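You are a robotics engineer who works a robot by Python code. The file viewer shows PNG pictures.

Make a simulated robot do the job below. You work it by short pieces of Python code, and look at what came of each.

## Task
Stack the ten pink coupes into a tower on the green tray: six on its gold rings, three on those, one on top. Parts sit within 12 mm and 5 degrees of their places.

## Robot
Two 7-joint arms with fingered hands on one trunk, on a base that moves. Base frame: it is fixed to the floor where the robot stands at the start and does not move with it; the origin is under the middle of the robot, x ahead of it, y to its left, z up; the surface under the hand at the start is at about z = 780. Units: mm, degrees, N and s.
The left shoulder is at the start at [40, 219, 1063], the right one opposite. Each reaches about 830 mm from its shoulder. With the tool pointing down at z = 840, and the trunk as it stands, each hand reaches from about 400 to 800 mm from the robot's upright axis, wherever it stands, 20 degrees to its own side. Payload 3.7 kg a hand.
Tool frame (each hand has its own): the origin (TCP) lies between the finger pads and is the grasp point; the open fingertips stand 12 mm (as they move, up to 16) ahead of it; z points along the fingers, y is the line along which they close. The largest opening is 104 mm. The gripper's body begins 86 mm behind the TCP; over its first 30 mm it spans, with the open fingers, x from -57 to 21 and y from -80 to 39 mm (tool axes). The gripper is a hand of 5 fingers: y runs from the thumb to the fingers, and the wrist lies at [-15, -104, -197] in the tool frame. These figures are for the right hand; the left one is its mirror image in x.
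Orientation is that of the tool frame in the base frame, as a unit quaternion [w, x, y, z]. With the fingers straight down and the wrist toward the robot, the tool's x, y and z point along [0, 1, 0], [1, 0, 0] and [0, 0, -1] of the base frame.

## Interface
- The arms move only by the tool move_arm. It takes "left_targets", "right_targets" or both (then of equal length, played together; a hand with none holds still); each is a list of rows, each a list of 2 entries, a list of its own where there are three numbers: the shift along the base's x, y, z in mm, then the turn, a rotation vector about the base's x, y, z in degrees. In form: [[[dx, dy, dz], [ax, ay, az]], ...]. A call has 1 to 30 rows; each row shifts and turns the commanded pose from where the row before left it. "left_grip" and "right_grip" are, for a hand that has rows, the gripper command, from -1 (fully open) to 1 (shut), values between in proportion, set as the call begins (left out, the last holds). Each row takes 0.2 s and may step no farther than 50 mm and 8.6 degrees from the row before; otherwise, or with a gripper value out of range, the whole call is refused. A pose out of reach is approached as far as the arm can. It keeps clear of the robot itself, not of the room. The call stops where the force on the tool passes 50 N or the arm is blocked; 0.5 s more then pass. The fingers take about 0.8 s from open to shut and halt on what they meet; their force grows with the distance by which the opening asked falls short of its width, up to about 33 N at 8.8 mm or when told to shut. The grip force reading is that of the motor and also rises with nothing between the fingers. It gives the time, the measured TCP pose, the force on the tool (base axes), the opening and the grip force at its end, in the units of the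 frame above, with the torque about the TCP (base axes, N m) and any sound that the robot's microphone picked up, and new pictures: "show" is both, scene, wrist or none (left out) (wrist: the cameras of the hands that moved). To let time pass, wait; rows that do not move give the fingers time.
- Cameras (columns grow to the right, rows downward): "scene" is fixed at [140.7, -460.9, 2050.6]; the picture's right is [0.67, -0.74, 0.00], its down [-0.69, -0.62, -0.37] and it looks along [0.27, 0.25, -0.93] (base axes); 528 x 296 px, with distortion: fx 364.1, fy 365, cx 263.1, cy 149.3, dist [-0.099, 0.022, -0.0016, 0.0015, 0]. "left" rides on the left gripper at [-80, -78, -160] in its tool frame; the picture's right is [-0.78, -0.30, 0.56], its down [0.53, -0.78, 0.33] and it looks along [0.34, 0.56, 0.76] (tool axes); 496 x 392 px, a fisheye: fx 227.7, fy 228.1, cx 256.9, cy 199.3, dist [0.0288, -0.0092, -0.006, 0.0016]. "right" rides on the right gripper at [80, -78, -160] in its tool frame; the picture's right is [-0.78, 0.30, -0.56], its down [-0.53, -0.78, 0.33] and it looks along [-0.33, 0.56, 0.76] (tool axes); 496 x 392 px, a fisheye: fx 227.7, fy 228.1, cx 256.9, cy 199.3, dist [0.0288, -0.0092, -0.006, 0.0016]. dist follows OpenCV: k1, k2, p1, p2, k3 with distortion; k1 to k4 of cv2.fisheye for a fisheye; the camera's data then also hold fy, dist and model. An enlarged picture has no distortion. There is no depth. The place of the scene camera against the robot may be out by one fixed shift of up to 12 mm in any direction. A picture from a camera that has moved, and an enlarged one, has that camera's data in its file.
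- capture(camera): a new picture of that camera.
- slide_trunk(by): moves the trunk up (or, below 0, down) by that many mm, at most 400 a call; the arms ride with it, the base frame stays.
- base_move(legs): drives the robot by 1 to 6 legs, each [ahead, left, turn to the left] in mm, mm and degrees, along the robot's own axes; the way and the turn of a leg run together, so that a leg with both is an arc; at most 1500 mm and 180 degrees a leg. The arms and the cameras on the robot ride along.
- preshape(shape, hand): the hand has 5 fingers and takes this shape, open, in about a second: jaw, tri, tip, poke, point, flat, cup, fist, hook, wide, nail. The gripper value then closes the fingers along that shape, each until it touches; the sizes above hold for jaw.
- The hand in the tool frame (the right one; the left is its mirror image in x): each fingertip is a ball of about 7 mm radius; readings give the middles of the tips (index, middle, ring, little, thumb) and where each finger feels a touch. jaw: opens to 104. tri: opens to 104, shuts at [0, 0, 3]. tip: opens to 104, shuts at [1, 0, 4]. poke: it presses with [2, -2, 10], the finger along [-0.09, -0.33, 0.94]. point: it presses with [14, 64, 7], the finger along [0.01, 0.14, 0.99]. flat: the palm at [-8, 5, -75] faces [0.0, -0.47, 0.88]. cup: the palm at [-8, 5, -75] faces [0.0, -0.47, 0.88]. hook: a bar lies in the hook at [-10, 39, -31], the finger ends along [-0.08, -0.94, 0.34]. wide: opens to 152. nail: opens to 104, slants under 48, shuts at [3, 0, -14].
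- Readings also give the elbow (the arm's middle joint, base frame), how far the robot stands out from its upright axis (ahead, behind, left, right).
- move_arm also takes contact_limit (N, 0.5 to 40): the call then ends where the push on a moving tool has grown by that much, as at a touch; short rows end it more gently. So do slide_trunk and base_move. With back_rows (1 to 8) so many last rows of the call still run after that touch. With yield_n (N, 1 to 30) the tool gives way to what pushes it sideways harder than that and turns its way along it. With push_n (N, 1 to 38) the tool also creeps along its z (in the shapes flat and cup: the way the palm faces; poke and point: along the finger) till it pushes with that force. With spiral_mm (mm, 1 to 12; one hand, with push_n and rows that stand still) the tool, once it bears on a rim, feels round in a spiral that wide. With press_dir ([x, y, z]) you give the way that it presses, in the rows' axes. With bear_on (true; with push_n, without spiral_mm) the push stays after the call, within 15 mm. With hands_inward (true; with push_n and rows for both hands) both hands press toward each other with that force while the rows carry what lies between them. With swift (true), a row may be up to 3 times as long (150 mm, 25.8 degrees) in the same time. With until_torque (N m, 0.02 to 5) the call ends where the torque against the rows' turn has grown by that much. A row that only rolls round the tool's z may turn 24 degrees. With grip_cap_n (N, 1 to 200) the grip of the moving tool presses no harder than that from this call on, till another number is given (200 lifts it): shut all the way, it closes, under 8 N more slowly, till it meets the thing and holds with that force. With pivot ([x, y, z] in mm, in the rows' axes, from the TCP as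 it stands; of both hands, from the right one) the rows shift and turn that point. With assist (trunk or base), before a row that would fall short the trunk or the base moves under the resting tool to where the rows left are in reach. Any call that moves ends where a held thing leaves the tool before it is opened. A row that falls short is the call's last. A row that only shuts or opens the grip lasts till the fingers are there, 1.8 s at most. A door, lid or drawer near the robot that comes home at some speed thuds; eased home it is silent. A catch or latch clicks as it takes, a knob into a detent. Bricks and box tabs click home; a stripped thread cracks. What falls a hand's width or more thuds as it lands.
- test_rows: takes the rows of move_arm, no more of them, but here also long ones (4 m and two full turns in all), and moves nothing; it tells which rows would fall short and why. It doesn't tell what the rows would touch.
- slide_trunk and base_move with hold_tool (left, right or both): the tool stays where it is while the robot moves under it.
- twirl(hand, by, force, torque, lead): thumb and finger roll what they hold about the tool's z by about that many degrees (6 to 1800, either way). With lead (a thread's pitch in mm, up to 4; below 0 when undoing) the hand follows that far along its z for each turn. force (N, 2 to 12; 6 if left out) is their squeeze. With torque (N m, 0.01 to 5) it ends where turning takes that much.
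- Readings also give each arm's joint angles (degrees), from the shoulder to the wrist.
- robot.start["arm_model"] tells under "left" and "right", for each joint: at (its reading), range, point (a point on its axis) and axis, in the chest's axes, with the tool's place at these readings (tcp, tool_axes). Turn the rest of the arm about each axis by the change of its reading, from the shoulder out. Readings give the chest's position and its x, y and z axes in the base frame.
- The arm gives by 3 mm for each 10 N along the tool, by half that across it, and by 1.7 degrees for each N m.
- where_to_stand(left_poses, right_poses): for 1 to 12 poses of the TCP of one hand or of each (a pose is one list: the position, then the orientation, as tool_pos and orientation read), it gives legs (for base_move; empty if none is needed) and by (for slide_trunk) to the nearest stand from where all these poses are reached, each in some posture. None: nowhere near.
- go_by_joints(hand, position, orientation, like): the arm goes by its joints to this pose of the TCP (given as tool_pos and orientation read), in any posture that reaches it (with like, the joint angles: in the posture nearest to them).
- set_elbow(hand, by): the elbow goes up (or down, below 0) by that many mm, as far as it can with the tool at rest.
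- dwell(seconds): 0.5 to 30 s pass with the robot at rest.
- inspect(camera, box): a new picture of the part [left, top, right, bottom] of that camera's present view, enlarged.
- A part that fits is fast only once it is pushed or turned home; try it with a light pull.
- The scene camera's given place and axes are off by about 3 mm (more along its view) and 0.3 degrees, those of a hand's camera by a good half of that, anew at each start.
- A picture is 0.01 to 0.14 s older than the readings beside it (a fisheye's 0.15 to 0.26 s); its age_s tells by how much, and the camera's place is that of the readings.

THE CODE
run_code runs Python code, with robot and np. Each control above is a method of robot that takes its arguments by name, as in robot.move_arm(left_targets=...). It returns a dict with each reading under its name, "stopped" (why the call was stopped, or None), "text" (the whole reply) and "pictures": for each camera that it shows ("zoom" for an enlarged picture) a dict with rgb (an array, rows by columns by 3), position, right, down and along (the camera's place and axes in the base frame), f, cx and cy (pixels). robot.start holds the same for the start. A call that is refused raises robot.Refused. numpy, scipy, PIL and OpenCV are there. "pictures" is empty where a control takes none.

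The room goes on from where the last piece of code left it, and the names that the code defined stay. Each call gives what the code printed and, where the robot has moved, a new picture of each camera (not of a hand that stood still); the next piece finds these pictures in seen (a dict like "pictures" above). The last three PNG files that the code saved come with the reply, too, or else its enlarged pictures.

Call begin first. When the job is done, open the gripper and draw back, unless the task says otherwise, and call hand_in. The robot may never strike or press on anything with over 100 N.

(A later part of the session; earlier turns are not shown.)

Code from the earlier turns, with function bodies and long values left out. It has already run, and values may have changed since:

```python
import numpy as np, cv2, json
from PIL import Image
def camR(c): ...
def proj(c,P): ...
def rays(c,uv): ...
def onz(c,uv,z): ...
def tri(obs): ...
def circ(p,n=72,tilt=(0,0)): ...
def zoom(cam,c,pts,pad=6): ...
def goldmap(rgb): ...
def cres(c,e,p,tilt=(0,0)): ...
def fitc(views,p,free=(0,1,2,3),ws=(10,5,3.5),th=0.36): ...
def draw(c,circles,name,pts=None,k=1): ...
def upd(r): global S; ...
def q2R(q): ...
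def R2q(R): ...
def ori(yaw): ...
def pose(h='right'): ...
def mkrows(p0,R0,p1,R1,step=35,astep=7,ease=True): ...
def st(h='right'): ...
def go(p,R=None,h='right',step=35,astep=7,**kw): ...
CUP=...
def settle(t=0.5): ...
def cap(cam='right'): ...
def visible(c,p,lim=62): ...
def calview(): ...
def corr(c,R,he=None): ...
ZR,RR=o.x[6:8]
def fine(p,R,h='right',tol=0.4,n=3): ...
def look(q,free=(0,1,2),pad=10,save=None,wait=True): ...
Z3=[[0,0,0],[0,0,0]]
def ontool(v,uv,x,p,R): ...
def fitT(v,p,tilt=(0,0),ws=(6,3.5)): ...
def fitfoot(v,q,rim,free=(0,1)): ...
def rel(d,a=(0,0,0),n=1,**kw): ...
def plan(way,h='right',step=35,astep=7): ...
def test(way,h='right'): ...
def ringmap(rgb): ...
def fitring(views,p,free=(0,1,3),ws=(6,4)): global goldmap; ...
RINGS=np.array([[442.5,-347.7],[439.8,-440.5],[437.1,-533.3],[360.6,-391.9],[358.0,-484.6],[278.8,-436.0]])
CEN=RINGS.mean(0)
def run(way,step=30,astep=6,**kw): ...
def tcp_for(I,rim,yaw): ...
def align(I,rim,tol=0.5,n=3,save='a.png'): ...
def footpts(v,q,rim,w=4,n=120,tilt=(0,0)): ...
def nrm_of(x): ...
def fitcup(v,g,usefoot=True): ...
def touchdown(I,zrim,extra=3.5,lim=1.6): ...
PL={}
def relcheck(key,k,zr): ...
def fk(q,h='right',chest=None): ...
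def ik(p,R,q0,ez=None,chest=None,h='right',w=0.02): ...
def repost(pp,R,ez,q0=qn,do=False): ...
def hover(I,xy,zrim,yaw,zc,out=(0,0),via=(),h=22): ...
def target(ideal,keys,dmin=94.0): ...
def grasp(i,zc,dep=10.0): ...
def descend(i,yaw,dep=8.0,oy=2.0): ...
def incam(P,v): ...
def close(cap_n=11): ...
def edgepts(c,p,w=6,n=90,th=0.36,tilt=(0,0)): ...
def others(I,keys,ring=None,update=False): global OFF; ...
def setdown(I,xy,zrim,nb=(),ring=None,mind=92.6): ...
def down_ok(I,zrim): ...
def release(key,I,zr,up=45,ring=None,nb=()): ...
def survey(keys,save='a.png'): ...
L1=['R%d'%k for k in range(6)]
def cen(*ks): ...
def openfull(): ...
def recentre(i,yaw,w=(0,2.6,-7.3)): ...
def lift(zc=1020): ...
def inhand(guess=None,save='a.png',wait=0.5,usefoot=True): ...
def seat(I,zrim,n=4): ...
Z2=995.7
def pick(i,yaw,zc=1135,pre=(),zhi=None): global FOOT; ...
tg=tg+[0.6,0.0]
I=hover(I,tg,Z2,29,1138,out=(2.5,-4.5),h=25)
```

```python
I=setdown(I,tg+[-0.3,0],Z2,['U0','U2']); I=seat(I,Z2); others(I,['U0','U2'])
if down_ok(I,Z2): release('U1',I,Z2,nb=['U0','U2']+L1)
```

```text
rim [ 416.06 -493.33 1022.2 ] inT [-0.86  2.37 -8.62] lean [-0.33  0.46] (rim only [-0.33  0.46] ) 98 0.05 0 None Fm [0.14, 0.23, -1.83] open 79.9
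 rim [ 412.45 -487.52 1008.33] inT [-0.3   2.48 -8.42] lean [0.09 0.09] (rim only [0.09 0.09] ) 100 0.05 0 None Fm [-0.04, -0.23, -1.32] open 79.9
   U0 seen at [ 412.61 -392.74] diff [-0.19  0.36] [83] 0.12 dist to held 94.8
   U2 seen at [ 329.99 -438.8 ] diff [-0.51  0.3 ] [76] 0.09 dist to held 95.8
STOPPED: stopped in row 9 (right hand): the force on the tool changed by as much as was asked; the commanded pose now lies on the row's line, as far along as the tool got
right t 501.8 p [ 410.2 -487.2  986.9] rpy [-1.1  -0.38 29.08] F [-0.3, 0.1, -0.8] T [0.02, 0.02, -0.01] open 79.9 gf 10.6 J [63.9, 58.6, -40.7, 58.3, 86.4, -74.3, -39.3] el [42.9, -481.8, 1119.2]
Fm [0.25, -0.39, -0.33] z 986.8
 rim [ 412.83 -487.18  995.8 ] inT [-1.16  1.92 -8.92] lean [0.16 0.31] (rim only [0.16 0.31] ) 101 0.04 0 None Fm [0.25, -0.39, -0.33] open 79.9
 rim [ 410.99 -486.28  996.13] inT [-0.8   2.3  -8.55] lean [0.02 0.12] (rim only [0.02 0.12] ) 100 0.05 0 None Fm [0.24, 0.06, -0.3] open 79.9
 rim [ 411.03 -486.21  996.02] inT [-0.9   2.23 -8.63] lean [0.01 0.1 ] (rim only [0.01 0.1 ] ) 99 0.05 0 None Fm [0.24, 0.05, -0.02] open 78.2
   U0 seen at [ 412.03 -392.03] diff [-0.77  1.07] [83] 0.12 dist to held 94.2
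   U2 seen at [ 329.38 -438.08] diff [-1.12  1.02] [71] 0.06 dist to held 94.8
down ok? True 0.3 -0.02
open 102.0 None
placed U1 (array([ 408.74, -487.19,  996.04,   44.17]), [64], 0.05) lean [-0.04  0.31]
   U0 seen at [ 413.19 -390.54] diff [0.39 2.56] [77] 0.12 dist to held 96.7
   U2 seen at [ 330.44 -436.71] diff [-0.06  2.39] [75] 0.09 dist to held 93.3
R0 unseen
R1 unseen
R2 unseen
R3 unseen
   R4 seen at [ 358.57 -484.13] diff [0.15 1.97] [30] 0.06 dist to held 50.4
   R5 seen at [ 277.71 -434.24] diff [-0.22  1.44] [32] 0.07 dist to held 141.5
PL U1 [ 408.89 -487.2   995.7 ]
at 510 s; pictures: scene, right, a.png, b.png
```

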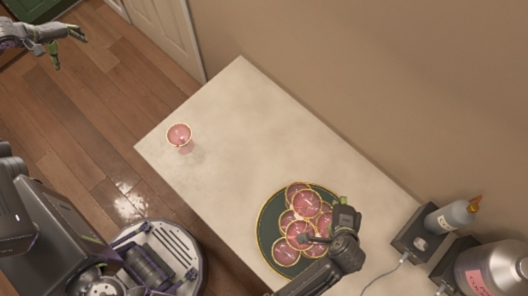

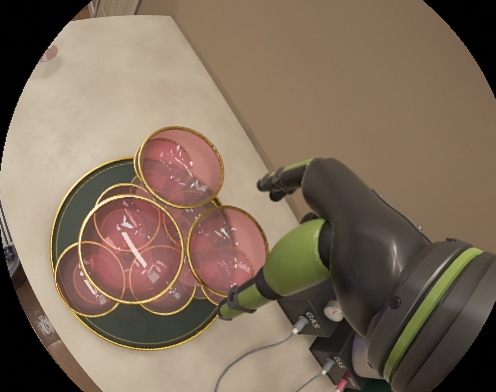

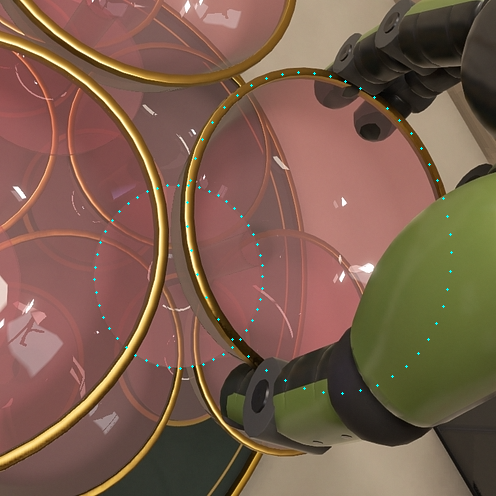

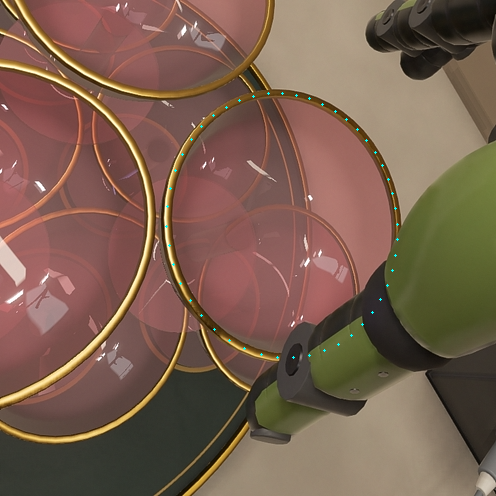

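```python
PL['U1']=np.array([408.8,-489.5,Z2]); CUP[3]=[325.0,107.0]
I=pick(3,35,zc=1140,zhi=1110)
tg=(cen('U0','U1','U2')+CEN)/2; print(tg)
print(test([(np.r_[tg,1140],ori(10)),(np.r_[tg,1086],ori(10)),(np.r_[tg,1180],ori(10))]))
```

```text
every row is in reach
right t 516.6 p [325.  105.3 911.9] rpy [ 0.36 -0.2  34.97] F [0.4, 0.0, 0.0] T [0.05, 0.03, -0.01] open 102.0 gf 0.1 J [66.6, 8.9, -75.5, 92.6, 41.3, -73.4, 45.1] el [169.6, -248.5, 1059.0]
open 102.0 [8.3, 58.2, 2.5] [-9.4, 59.6, 3.9] [-0.1, -60.1, 0.9]
cup 3 (array([324.51, 106.53, 884.62,  43.96]), [64], 0.05)
cup in tool [-3.96  3.37 -9.19] (by TCP reading [-3.97  3.54 -9.47] )
cup in tool [ 0.78  2.86 -6.5 ]
open 89.2 18.6 [[9.0, 44.2, -7.0], [-8.0, 41.7, 3.3], None, None, [1.2, -42.3, -7.1]] [8.8, 51.3, 5.0] [-9.3, 46.0, 4.0] [0.0, -48.8, 4.1] [-0.15, -0.19, 1.91]
open 89.5 11.4 [[9.4, 43.9, -7.3], [-7.9, 41.0, 2.4], None, None, [1.2, -43.0, -7.1]] [8.0, 52.1, 4.6] [-8.4, 47.3, 4.0] [0.0, -50.2, 3.9] [-0.39, -0.39, 0.66]
Traceback (most recent call last):
  File "code68", line 3, in <module>
    I=pick(3,35,zc=1140,zhi=1110)
  File "code62", line 10, in pick
    t=S['right_fingertips']; assert t[4][1]>-49.5 and S['right_opening']<85
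                                    ^^^^^^^^^^^^^^^^^^^^^^^^^^^^^^^^^^^^^^^
AssertionError
at 525 s; pictures: scene, right, c.png
```

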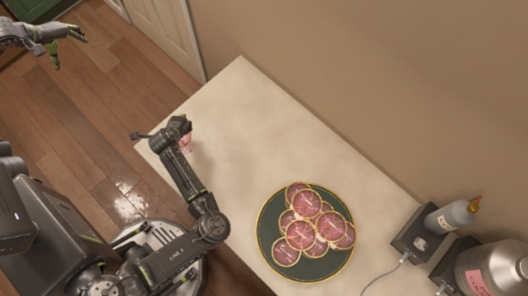

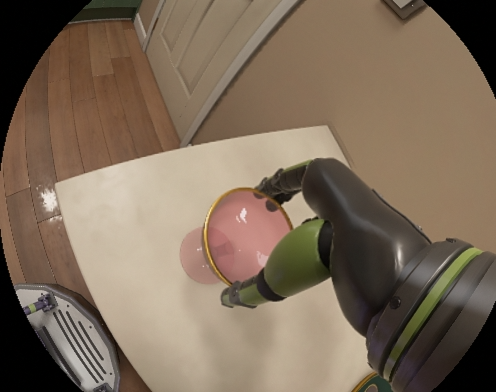

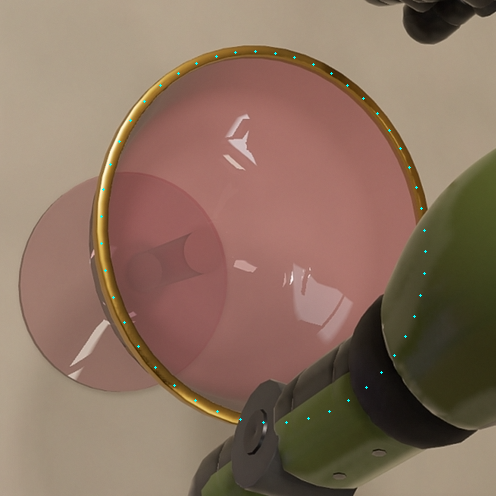

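```python
upd(robot.move_arm(right_targets=[Z3],right_grip=-1))
recentre(3,35,w=(-0.6,3.0,-7.7)); f,v=look(np.r_[CUP[3],ZR,RR],free=(0,1,2)); print(incam(f[0][:3],v))
close(18); close(11)
f,v=look(np.r_[CUP[3],ZR,RR],free=(0,1,2),pad=30,save='a.png'); print(f,incam(f[0][:3],v))
```

```text
cup in tool [ 1.16  0.29 -6.59]
cup in tool [-0.01  2.1  -6.69]
[-1.44  3.05 -8.08]
open 77.3 17.9 [[9.2, 48.0, -7.9], [-9.3, 45.5, 2.4], None, None, [0.4, -39.5, -6.4]] [9.0, 51.7, 4.3] [-8.9, 49.7, 4.0] [-0.5, -43.1, 2.4] [-0.83, 0.04, 0.29]
open 79.5 11.0 [[8.5, 46.6, -7.4], [-8.5, 44.9, 2.6], None, None, [0.4, -40.3, -5.2]] [9.8, 52.6, 4.3] [-9.2, 50.2, 4.0] [-0.5, -43.1, 2.4] [0.43, 0.23, 0.0]
(array([324.9 , 104.81, 882.94,  44.17]), [49], 0.05) [-1.49  4.46 -6.98]
at 539 s; pictures: scene, right, a.png
```

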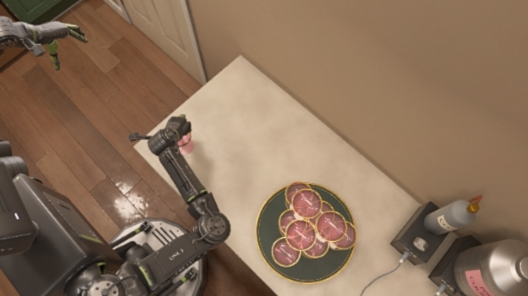

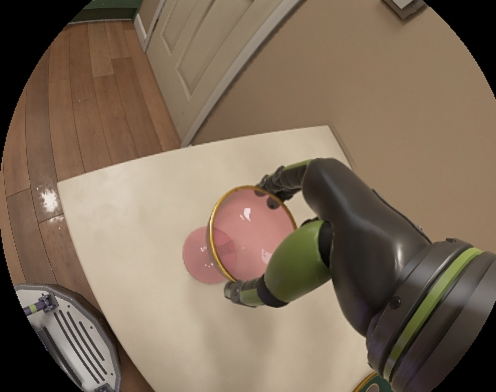

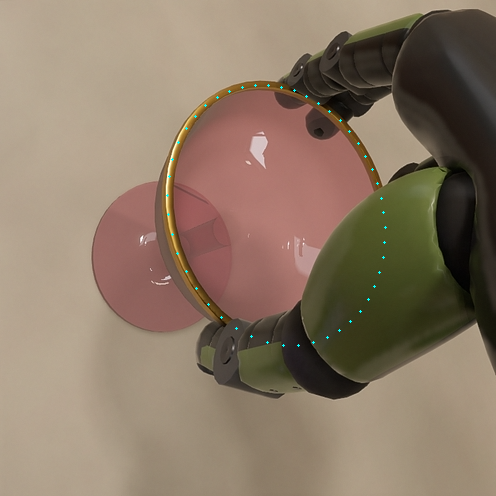

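```python
FOOT=True; I=lift(1145); FOOT=False; st()
Z3r=Z2+104.5
tg=(cen('U0','U1','U2')+CEN)/2+ori(10).apply([0,2.5,0])[:2]; print(tg)
I=hover(I,tg,Z3r,10,1145,h=22); OFF=np.zeros(2); o=others(I,['U0','U1','U2'])
```

```text
rim [323.22 103.74 899.69] inT [-1.1   3.37 -8.51] lean [0.46 1.48] (rim only [0.27 1.67] ) 103 0.04 59 0.12 Fm [-0.13, -0.02, -1.59] open 79.5
 rim [323.31 103.85 899.91] inT [-1.06  3.51 -8.73] lean [0.75 0.68] (rim only [0.5  0.91] ) 99 0.05 61 0.11 Fm [0.09, 0.21, -1.27] open 78.5
right t 544.9 p [ 321.3  103.  1147.2] rpy [-0.26 -0.   35.08] F [-0.2, 0.3, -1.0] T [0.03, -0.02, 0.0] open 78.5 gf 10.9 J [89.9, 3.1, -59.0, 87.7, 61.1, -94.2, 40.6] el [193.4, -217.0, 1193.7]
[ 387.55 -439.35]
every row is in reach
 rim [ 386.95 -438.04 1152.51] inT [-1.39  4.02 -8.98] lean [-0.62  0.87] (rim only [-0.62  0.87] ) 98 0.04 0 None Fm [0.03, 0.19, -1.0] open 78.4
right t 552.4 p [ 381.4 -438.7 1112.8] rpy [ 0.11 -1.55  9.82] F [0.0, 0.3, -1.1] T [0.03, -0.01, 0.0] open 78.6 gf 11.5 J [74.2, 64.8, -42.0, 82.2, 76.4, -83.3, 0.8] el [25.8, -498.6, 1155.5]
 rim [ 385.3  -439.51 1123.17] inT [-1.46  4.57 -9.23] lean [-0.83  0.88] (rim only [-0.83  0.88] ) 101 0.05 0 None Fm [0.25, -0.07, -1.09] open 78.6
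   U0 seen at [ 412.44 -393.27] diff [-0.36 -0.17] [53] 0.05 dist to held 53.6
U1 unseen
   U2 seen at [ 329.88 -439.36] diff [-0.62 -0.26] [61] 0.04 dist to held 55.4
at 553 s; pictures: scene, right, a.png
```

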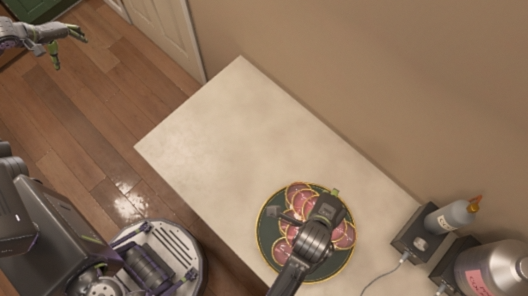

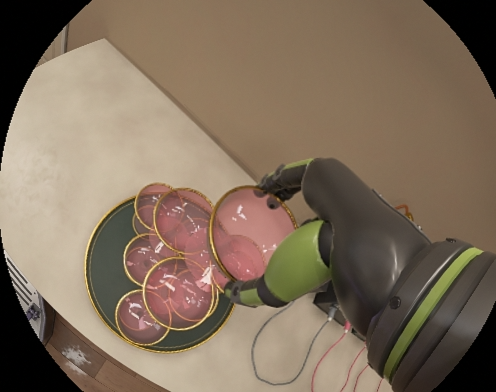

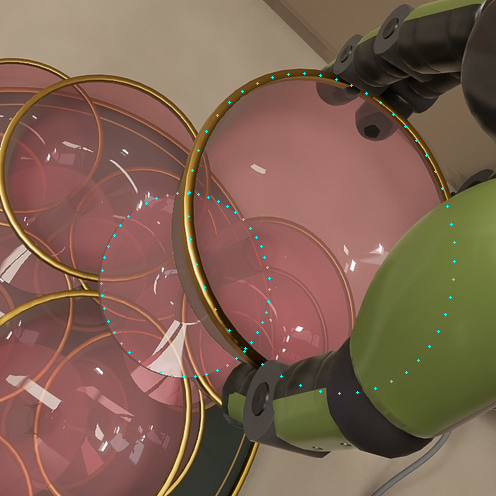

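```python
I=setdown(I,tg+[-0.3,-0.2],Z3r); I=seat(I,Z3r); others(I,['U0','U2'])
if down_ok(I,Z3r): release('T',I,Z3r,nb=['U0','U1','U2'])
```

```text
rim [ 385.1  -439.21 1123.38] inT [-1.22  4.41 -9.45] lean [-0.67  0.85] (rim only [-0.67  0.85] ) 101 0.04 0 None Fm [0.0, -0.03, -1.44] open 78.6
 rim [ 388.1  -439.59 1111.2 ] inT [-0.7   4.23 -8.88] lean [0.25 0.13] (rim only [0.25 0.13] ) 101 0.04 0 None Fm [0.61, -0.02, -1.62] open 78.6
STOPPED: stopped in row 8 (right hand): the force on the tool changed by as much as was asked; the commanded pose now lies on the row's line, as far along as the tool got
right t 557.8 p [ 383.3 -440.3 1092.3] rpy [ 0.83 -0.8   9.81] F [0.2, 0.6, -0.6] T [0.03, 0.02, -0.02] open 78.6 gf 10.7 J [73.8, 65.5, -45.2, 81.4, 78.2, -80.2, 0.7] el [19.6, -500.9, 1154.8]
Fm [-0.11, 0.07, -1.57] z 1092.4
 rim [ 388.79 -440.69 1101.19] inT [-0.77  4.61 -8.97] lean [0.11 0.02] (rim only [0.11 0.02] ) 102 0.05 0 None Fm [-0.11, 0.07, -1.57] open 78.5
 rim [ 388.75 -439.13 1101.67] inT [-0.63  4.61 -9.21] lean [ 0.05 -0.19] (rim only [ 0.05 -0.19] ) 100 0.04 0 None Fm [-0.07, -0.06, -0.74] open 78.5
 rim [ 388.74 -438.93 1101.5 ] inT [-0.66  4.79 -9.14] lean [-0.07 -0.04] (rim only [-0.07 -0.04] ) 101 0.05 0 None Fm [0.18, 0.43, 0.06] open 78.3
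   U0 seen at [ 412.64 -391.64] diff [-0.16  1.46] [51] 0.07 dist to held 53.0
   U2 seen at [ 330.1  -437.83] diff [-0.4   1.27] [59] 0.06 dist to held 58.6
down ok? True 1.3 0.06
open 101.2 None
placed T (array([ 388.1 , -439.49, 1099.9 ,   44.17]), [65], 0.05) lean [-0.09  0.12]
   U0 seen at [ 412.03 -392.34] diff [-0.77  0.76] [50] 0.06 dist to held 52.9
U1 unseen
   U2 seen at [ 330.05 -438.04] diff [-0.45  1.06] [60] 0.18 dist to held 57.9
PL T [ 387.97 -439.46 1100.2 ]
at 565 s; pictures: scene, right, a.png, b.png
```

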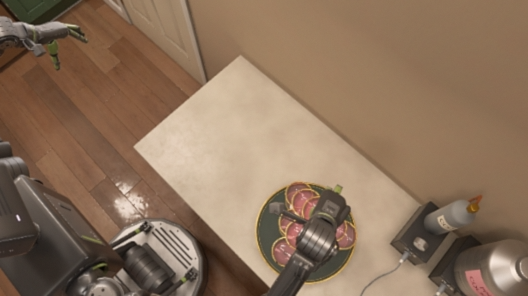

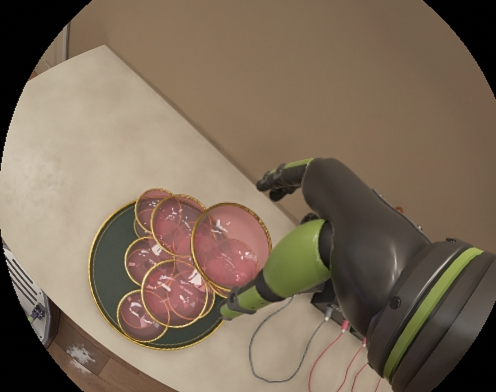

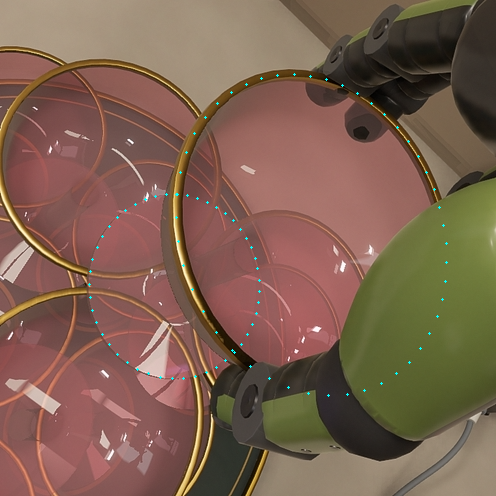

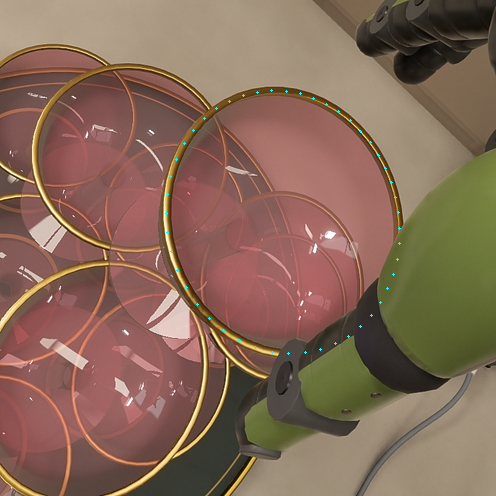

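```python
PL['T']=np.array([388.5,-440.2,1100.2]); p,R=pose()
way=[(np.r_[p[:2],1185],R),([170,-530,1185],ori(0)),([140,-540,1100],ori(0))]; t=test(way); print(t); assert t.startswith('every')
run(way,step=30); settle(5); st()
OFF=np.zeros(2); o=survey(['T','U0','U1','U2']+L1)
ideal={'R%d'%k:RINGS[k] for k in range(6)}; ideal.update(U0=RINGS[[0,1,3]].mean(0),U1=RINGS[[1,2,4]].mean(0),U2=RINGS[[3,4,5]].mean(0),T=CEN)
for k in PL: print(k,'recorded off',np.linalg.norm(PL[k][:2]-ideal[k]).round(1),'now',None if k not in o else np.linalg.norm(o[k][:2]-ideal[k]).round(1))
c=cap(); R=pose()[1]
v=corr(zoom('right',c,np.r_[circ(np.r_[CEN,788,175]),circ(np.r_[PL['T'],55])],pad=2),R)
draw(v,[np.r_[PL[k],RR] for k in PL],'a.png',k=2); Image.fromarray(cv2.resize(v['rgb'],None,fx=2,fy=2,interpolation=cv2.INTER_CUBIC)).save('b.png')
cs=cap('scene'); vs=zoom('scene',cs,np.r_[circ(np.r_[CEN,788,175]),circ(np.r_[PL['T'],55])],pad=2); draw(vs,[np.r_[PL[k],RR] for k in PL],'c.png',k=2)
```

```text
every row is in reach
right t 574.7 p [ 140.9 -541.3 1100.3] rpy [0.08 0.08 0.32] F [-0.2, 0.0, -0.1] T [0.01, 0.0, 0.02] open 101.3 gf 0.1 J [79.8, 115.7, -61.6, 108.0, 104.0, -69.9, -5.5] el [-240.2, -512.7, 1211.8]
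T [ 390.26 -439.89 1100.2 ] diff [1.76 0.31] ([47], 0.1) | free [ 389.28 -440.02 1100.65] lean [ 0.03 -0.1 ] 101 0.04
U0 [ 413.06 -392.64  995.5 ] diff [0.26 0.46] ([50], 0.07) | free [ 414.86 -392.1   994.16] lean [-0.23  0.04] 100 0.06
U1 [ 408.24 -488.54  995.7 ] diff [-0.56  0.96] ([50], 0.09) | free [ 409.   -488.59  994.95] lean [-0.38  0.22] 99 0.04
U2 [ 330.62 -438.44  995.7 ] diff [0.12 0.66] ([62], 0.13) | free [ 331.62 -438.32  994.61] lean [-0.2  -0.12] 125 0.05
R0 [ 443.97 -347.53  891.1 ] diff [-0.5  0. ] ([33], 0.07) | free [ 431.43 -352.9   903.16] lean [ 1.12 -0.76] 66 0.04
R1 unseen
R2 [ 437.15 -535.51  891.1 ] diff [-0.85  0.66] ([34], 0.04) | free [ 436.19 -535.17  891.86] lean [-0.02  0.37] 69 0.03
R3 [ 360.72 -392.91  891.1 ] diff [-0.17  0.2 ] ([33], 0.05) | free [ 364.58 -391.44  885.74] lean [-0.48 -0.82] 66 0.03
R4 [ 358.01 -485.19  891.1 ] diff [-0.41  0.9 ] ([30], 0.04) | free [ 365.38 -486.9   880.98] lean [-1.06  1.15] 61 0.03
R5 [ 277.67 -435.81  891.1 ] diff [-0.26 -0.13] ([61], 0.17) | free [ 278.48 -435.71  889.52] lean [-0.14 -0.18] 123 0.04
R0 recorded off 2.0 now 1.5
R3 recorded off 1.2 now 1.0
R1 recorded off 1.6 now None
R4 recorded off 1.6 now 0.6
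R2 recorded off 3.0 now 2.2
R5 recorded off 0.9 now 1.1
U0 recorded off 1.5 now 1.4
U2 recorded off 2.5 now 2.1
U1 recorded off 4.4 now 4.2
T recorded off 2.7 now 4.2
at 575 s; pictures: scene, right, a.png, b.png, c.png
```

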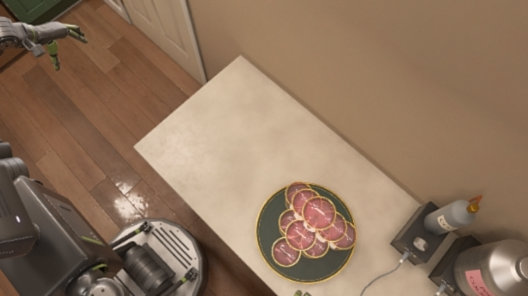

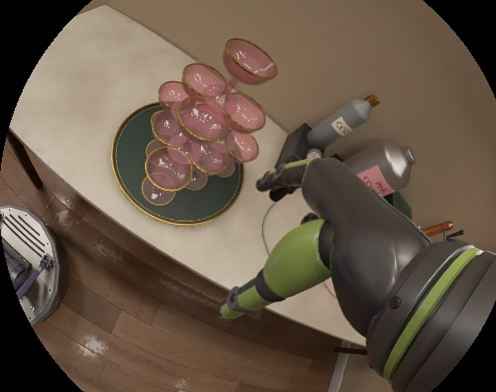

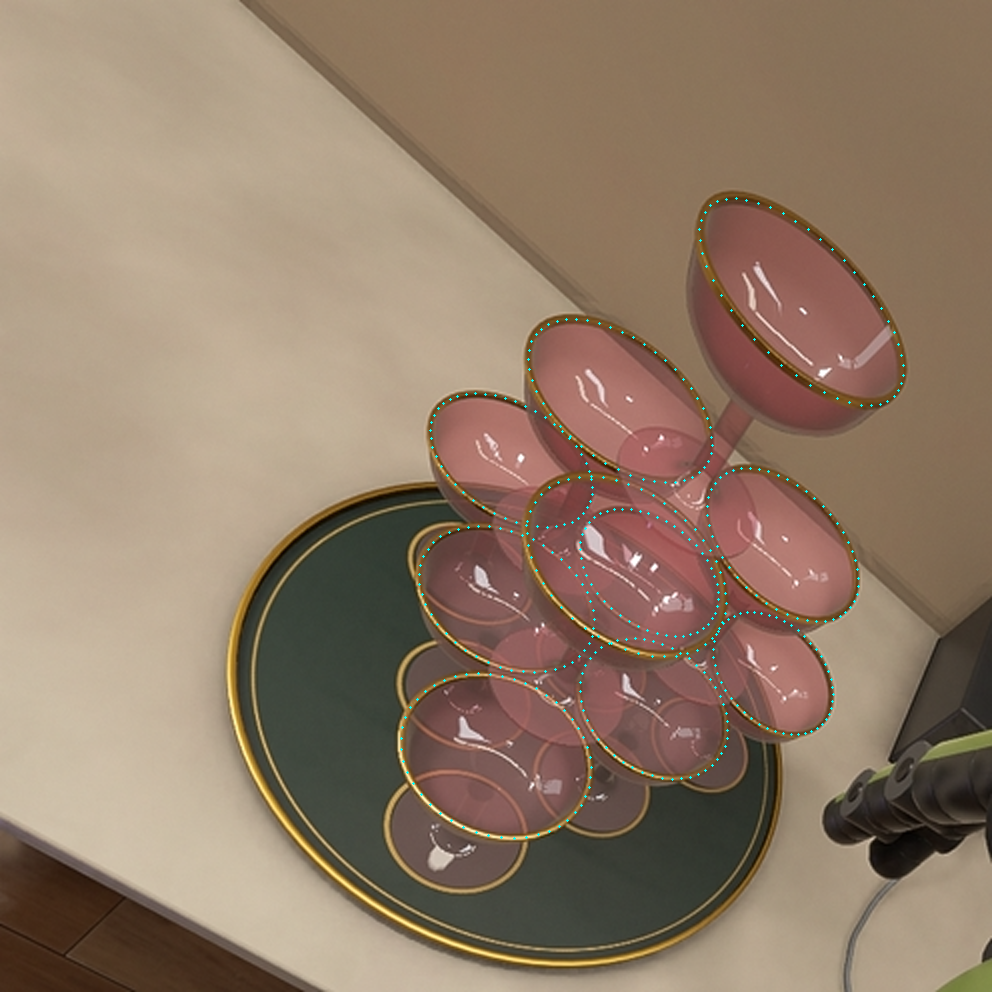

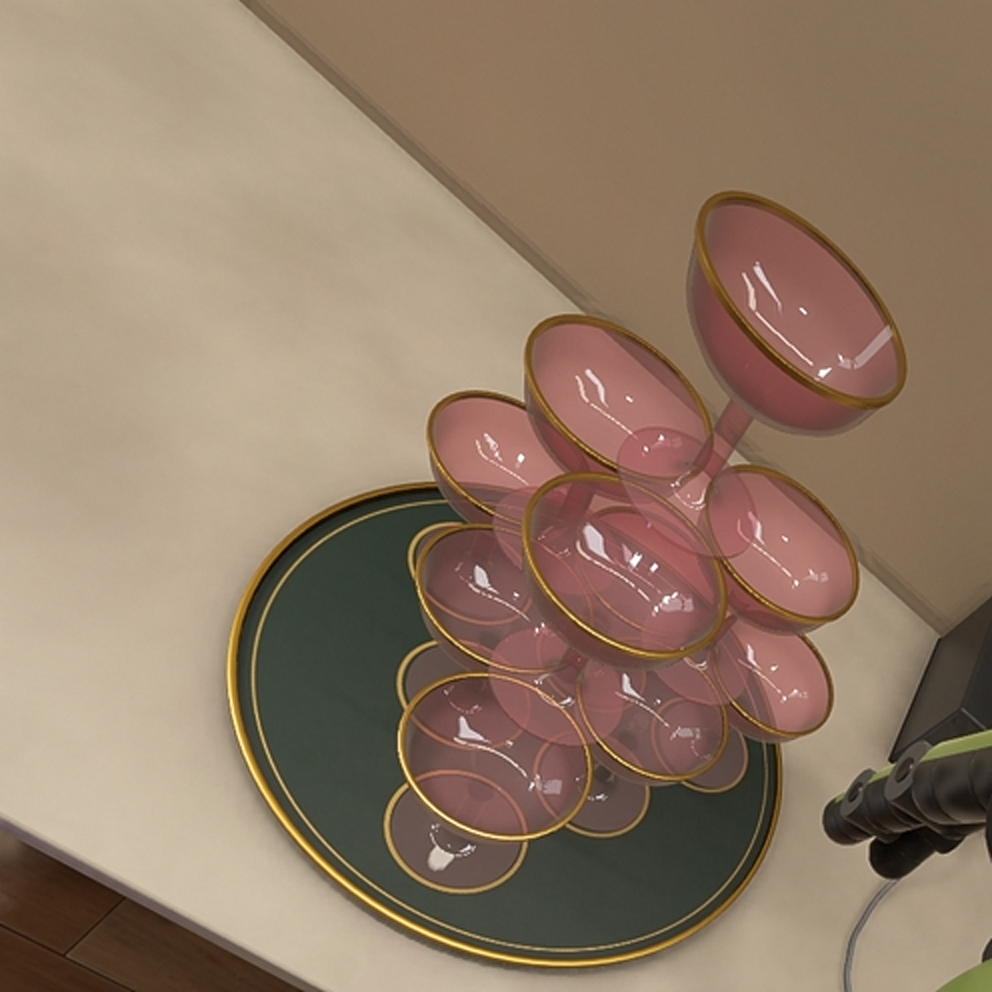

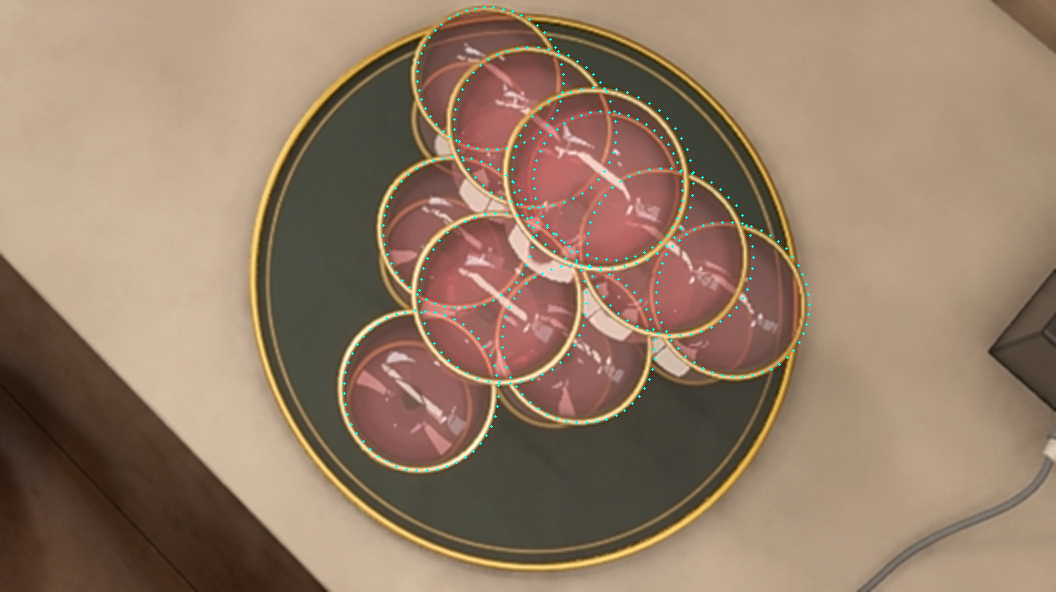

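Request:
hand_in()

```text
Handed in.
```

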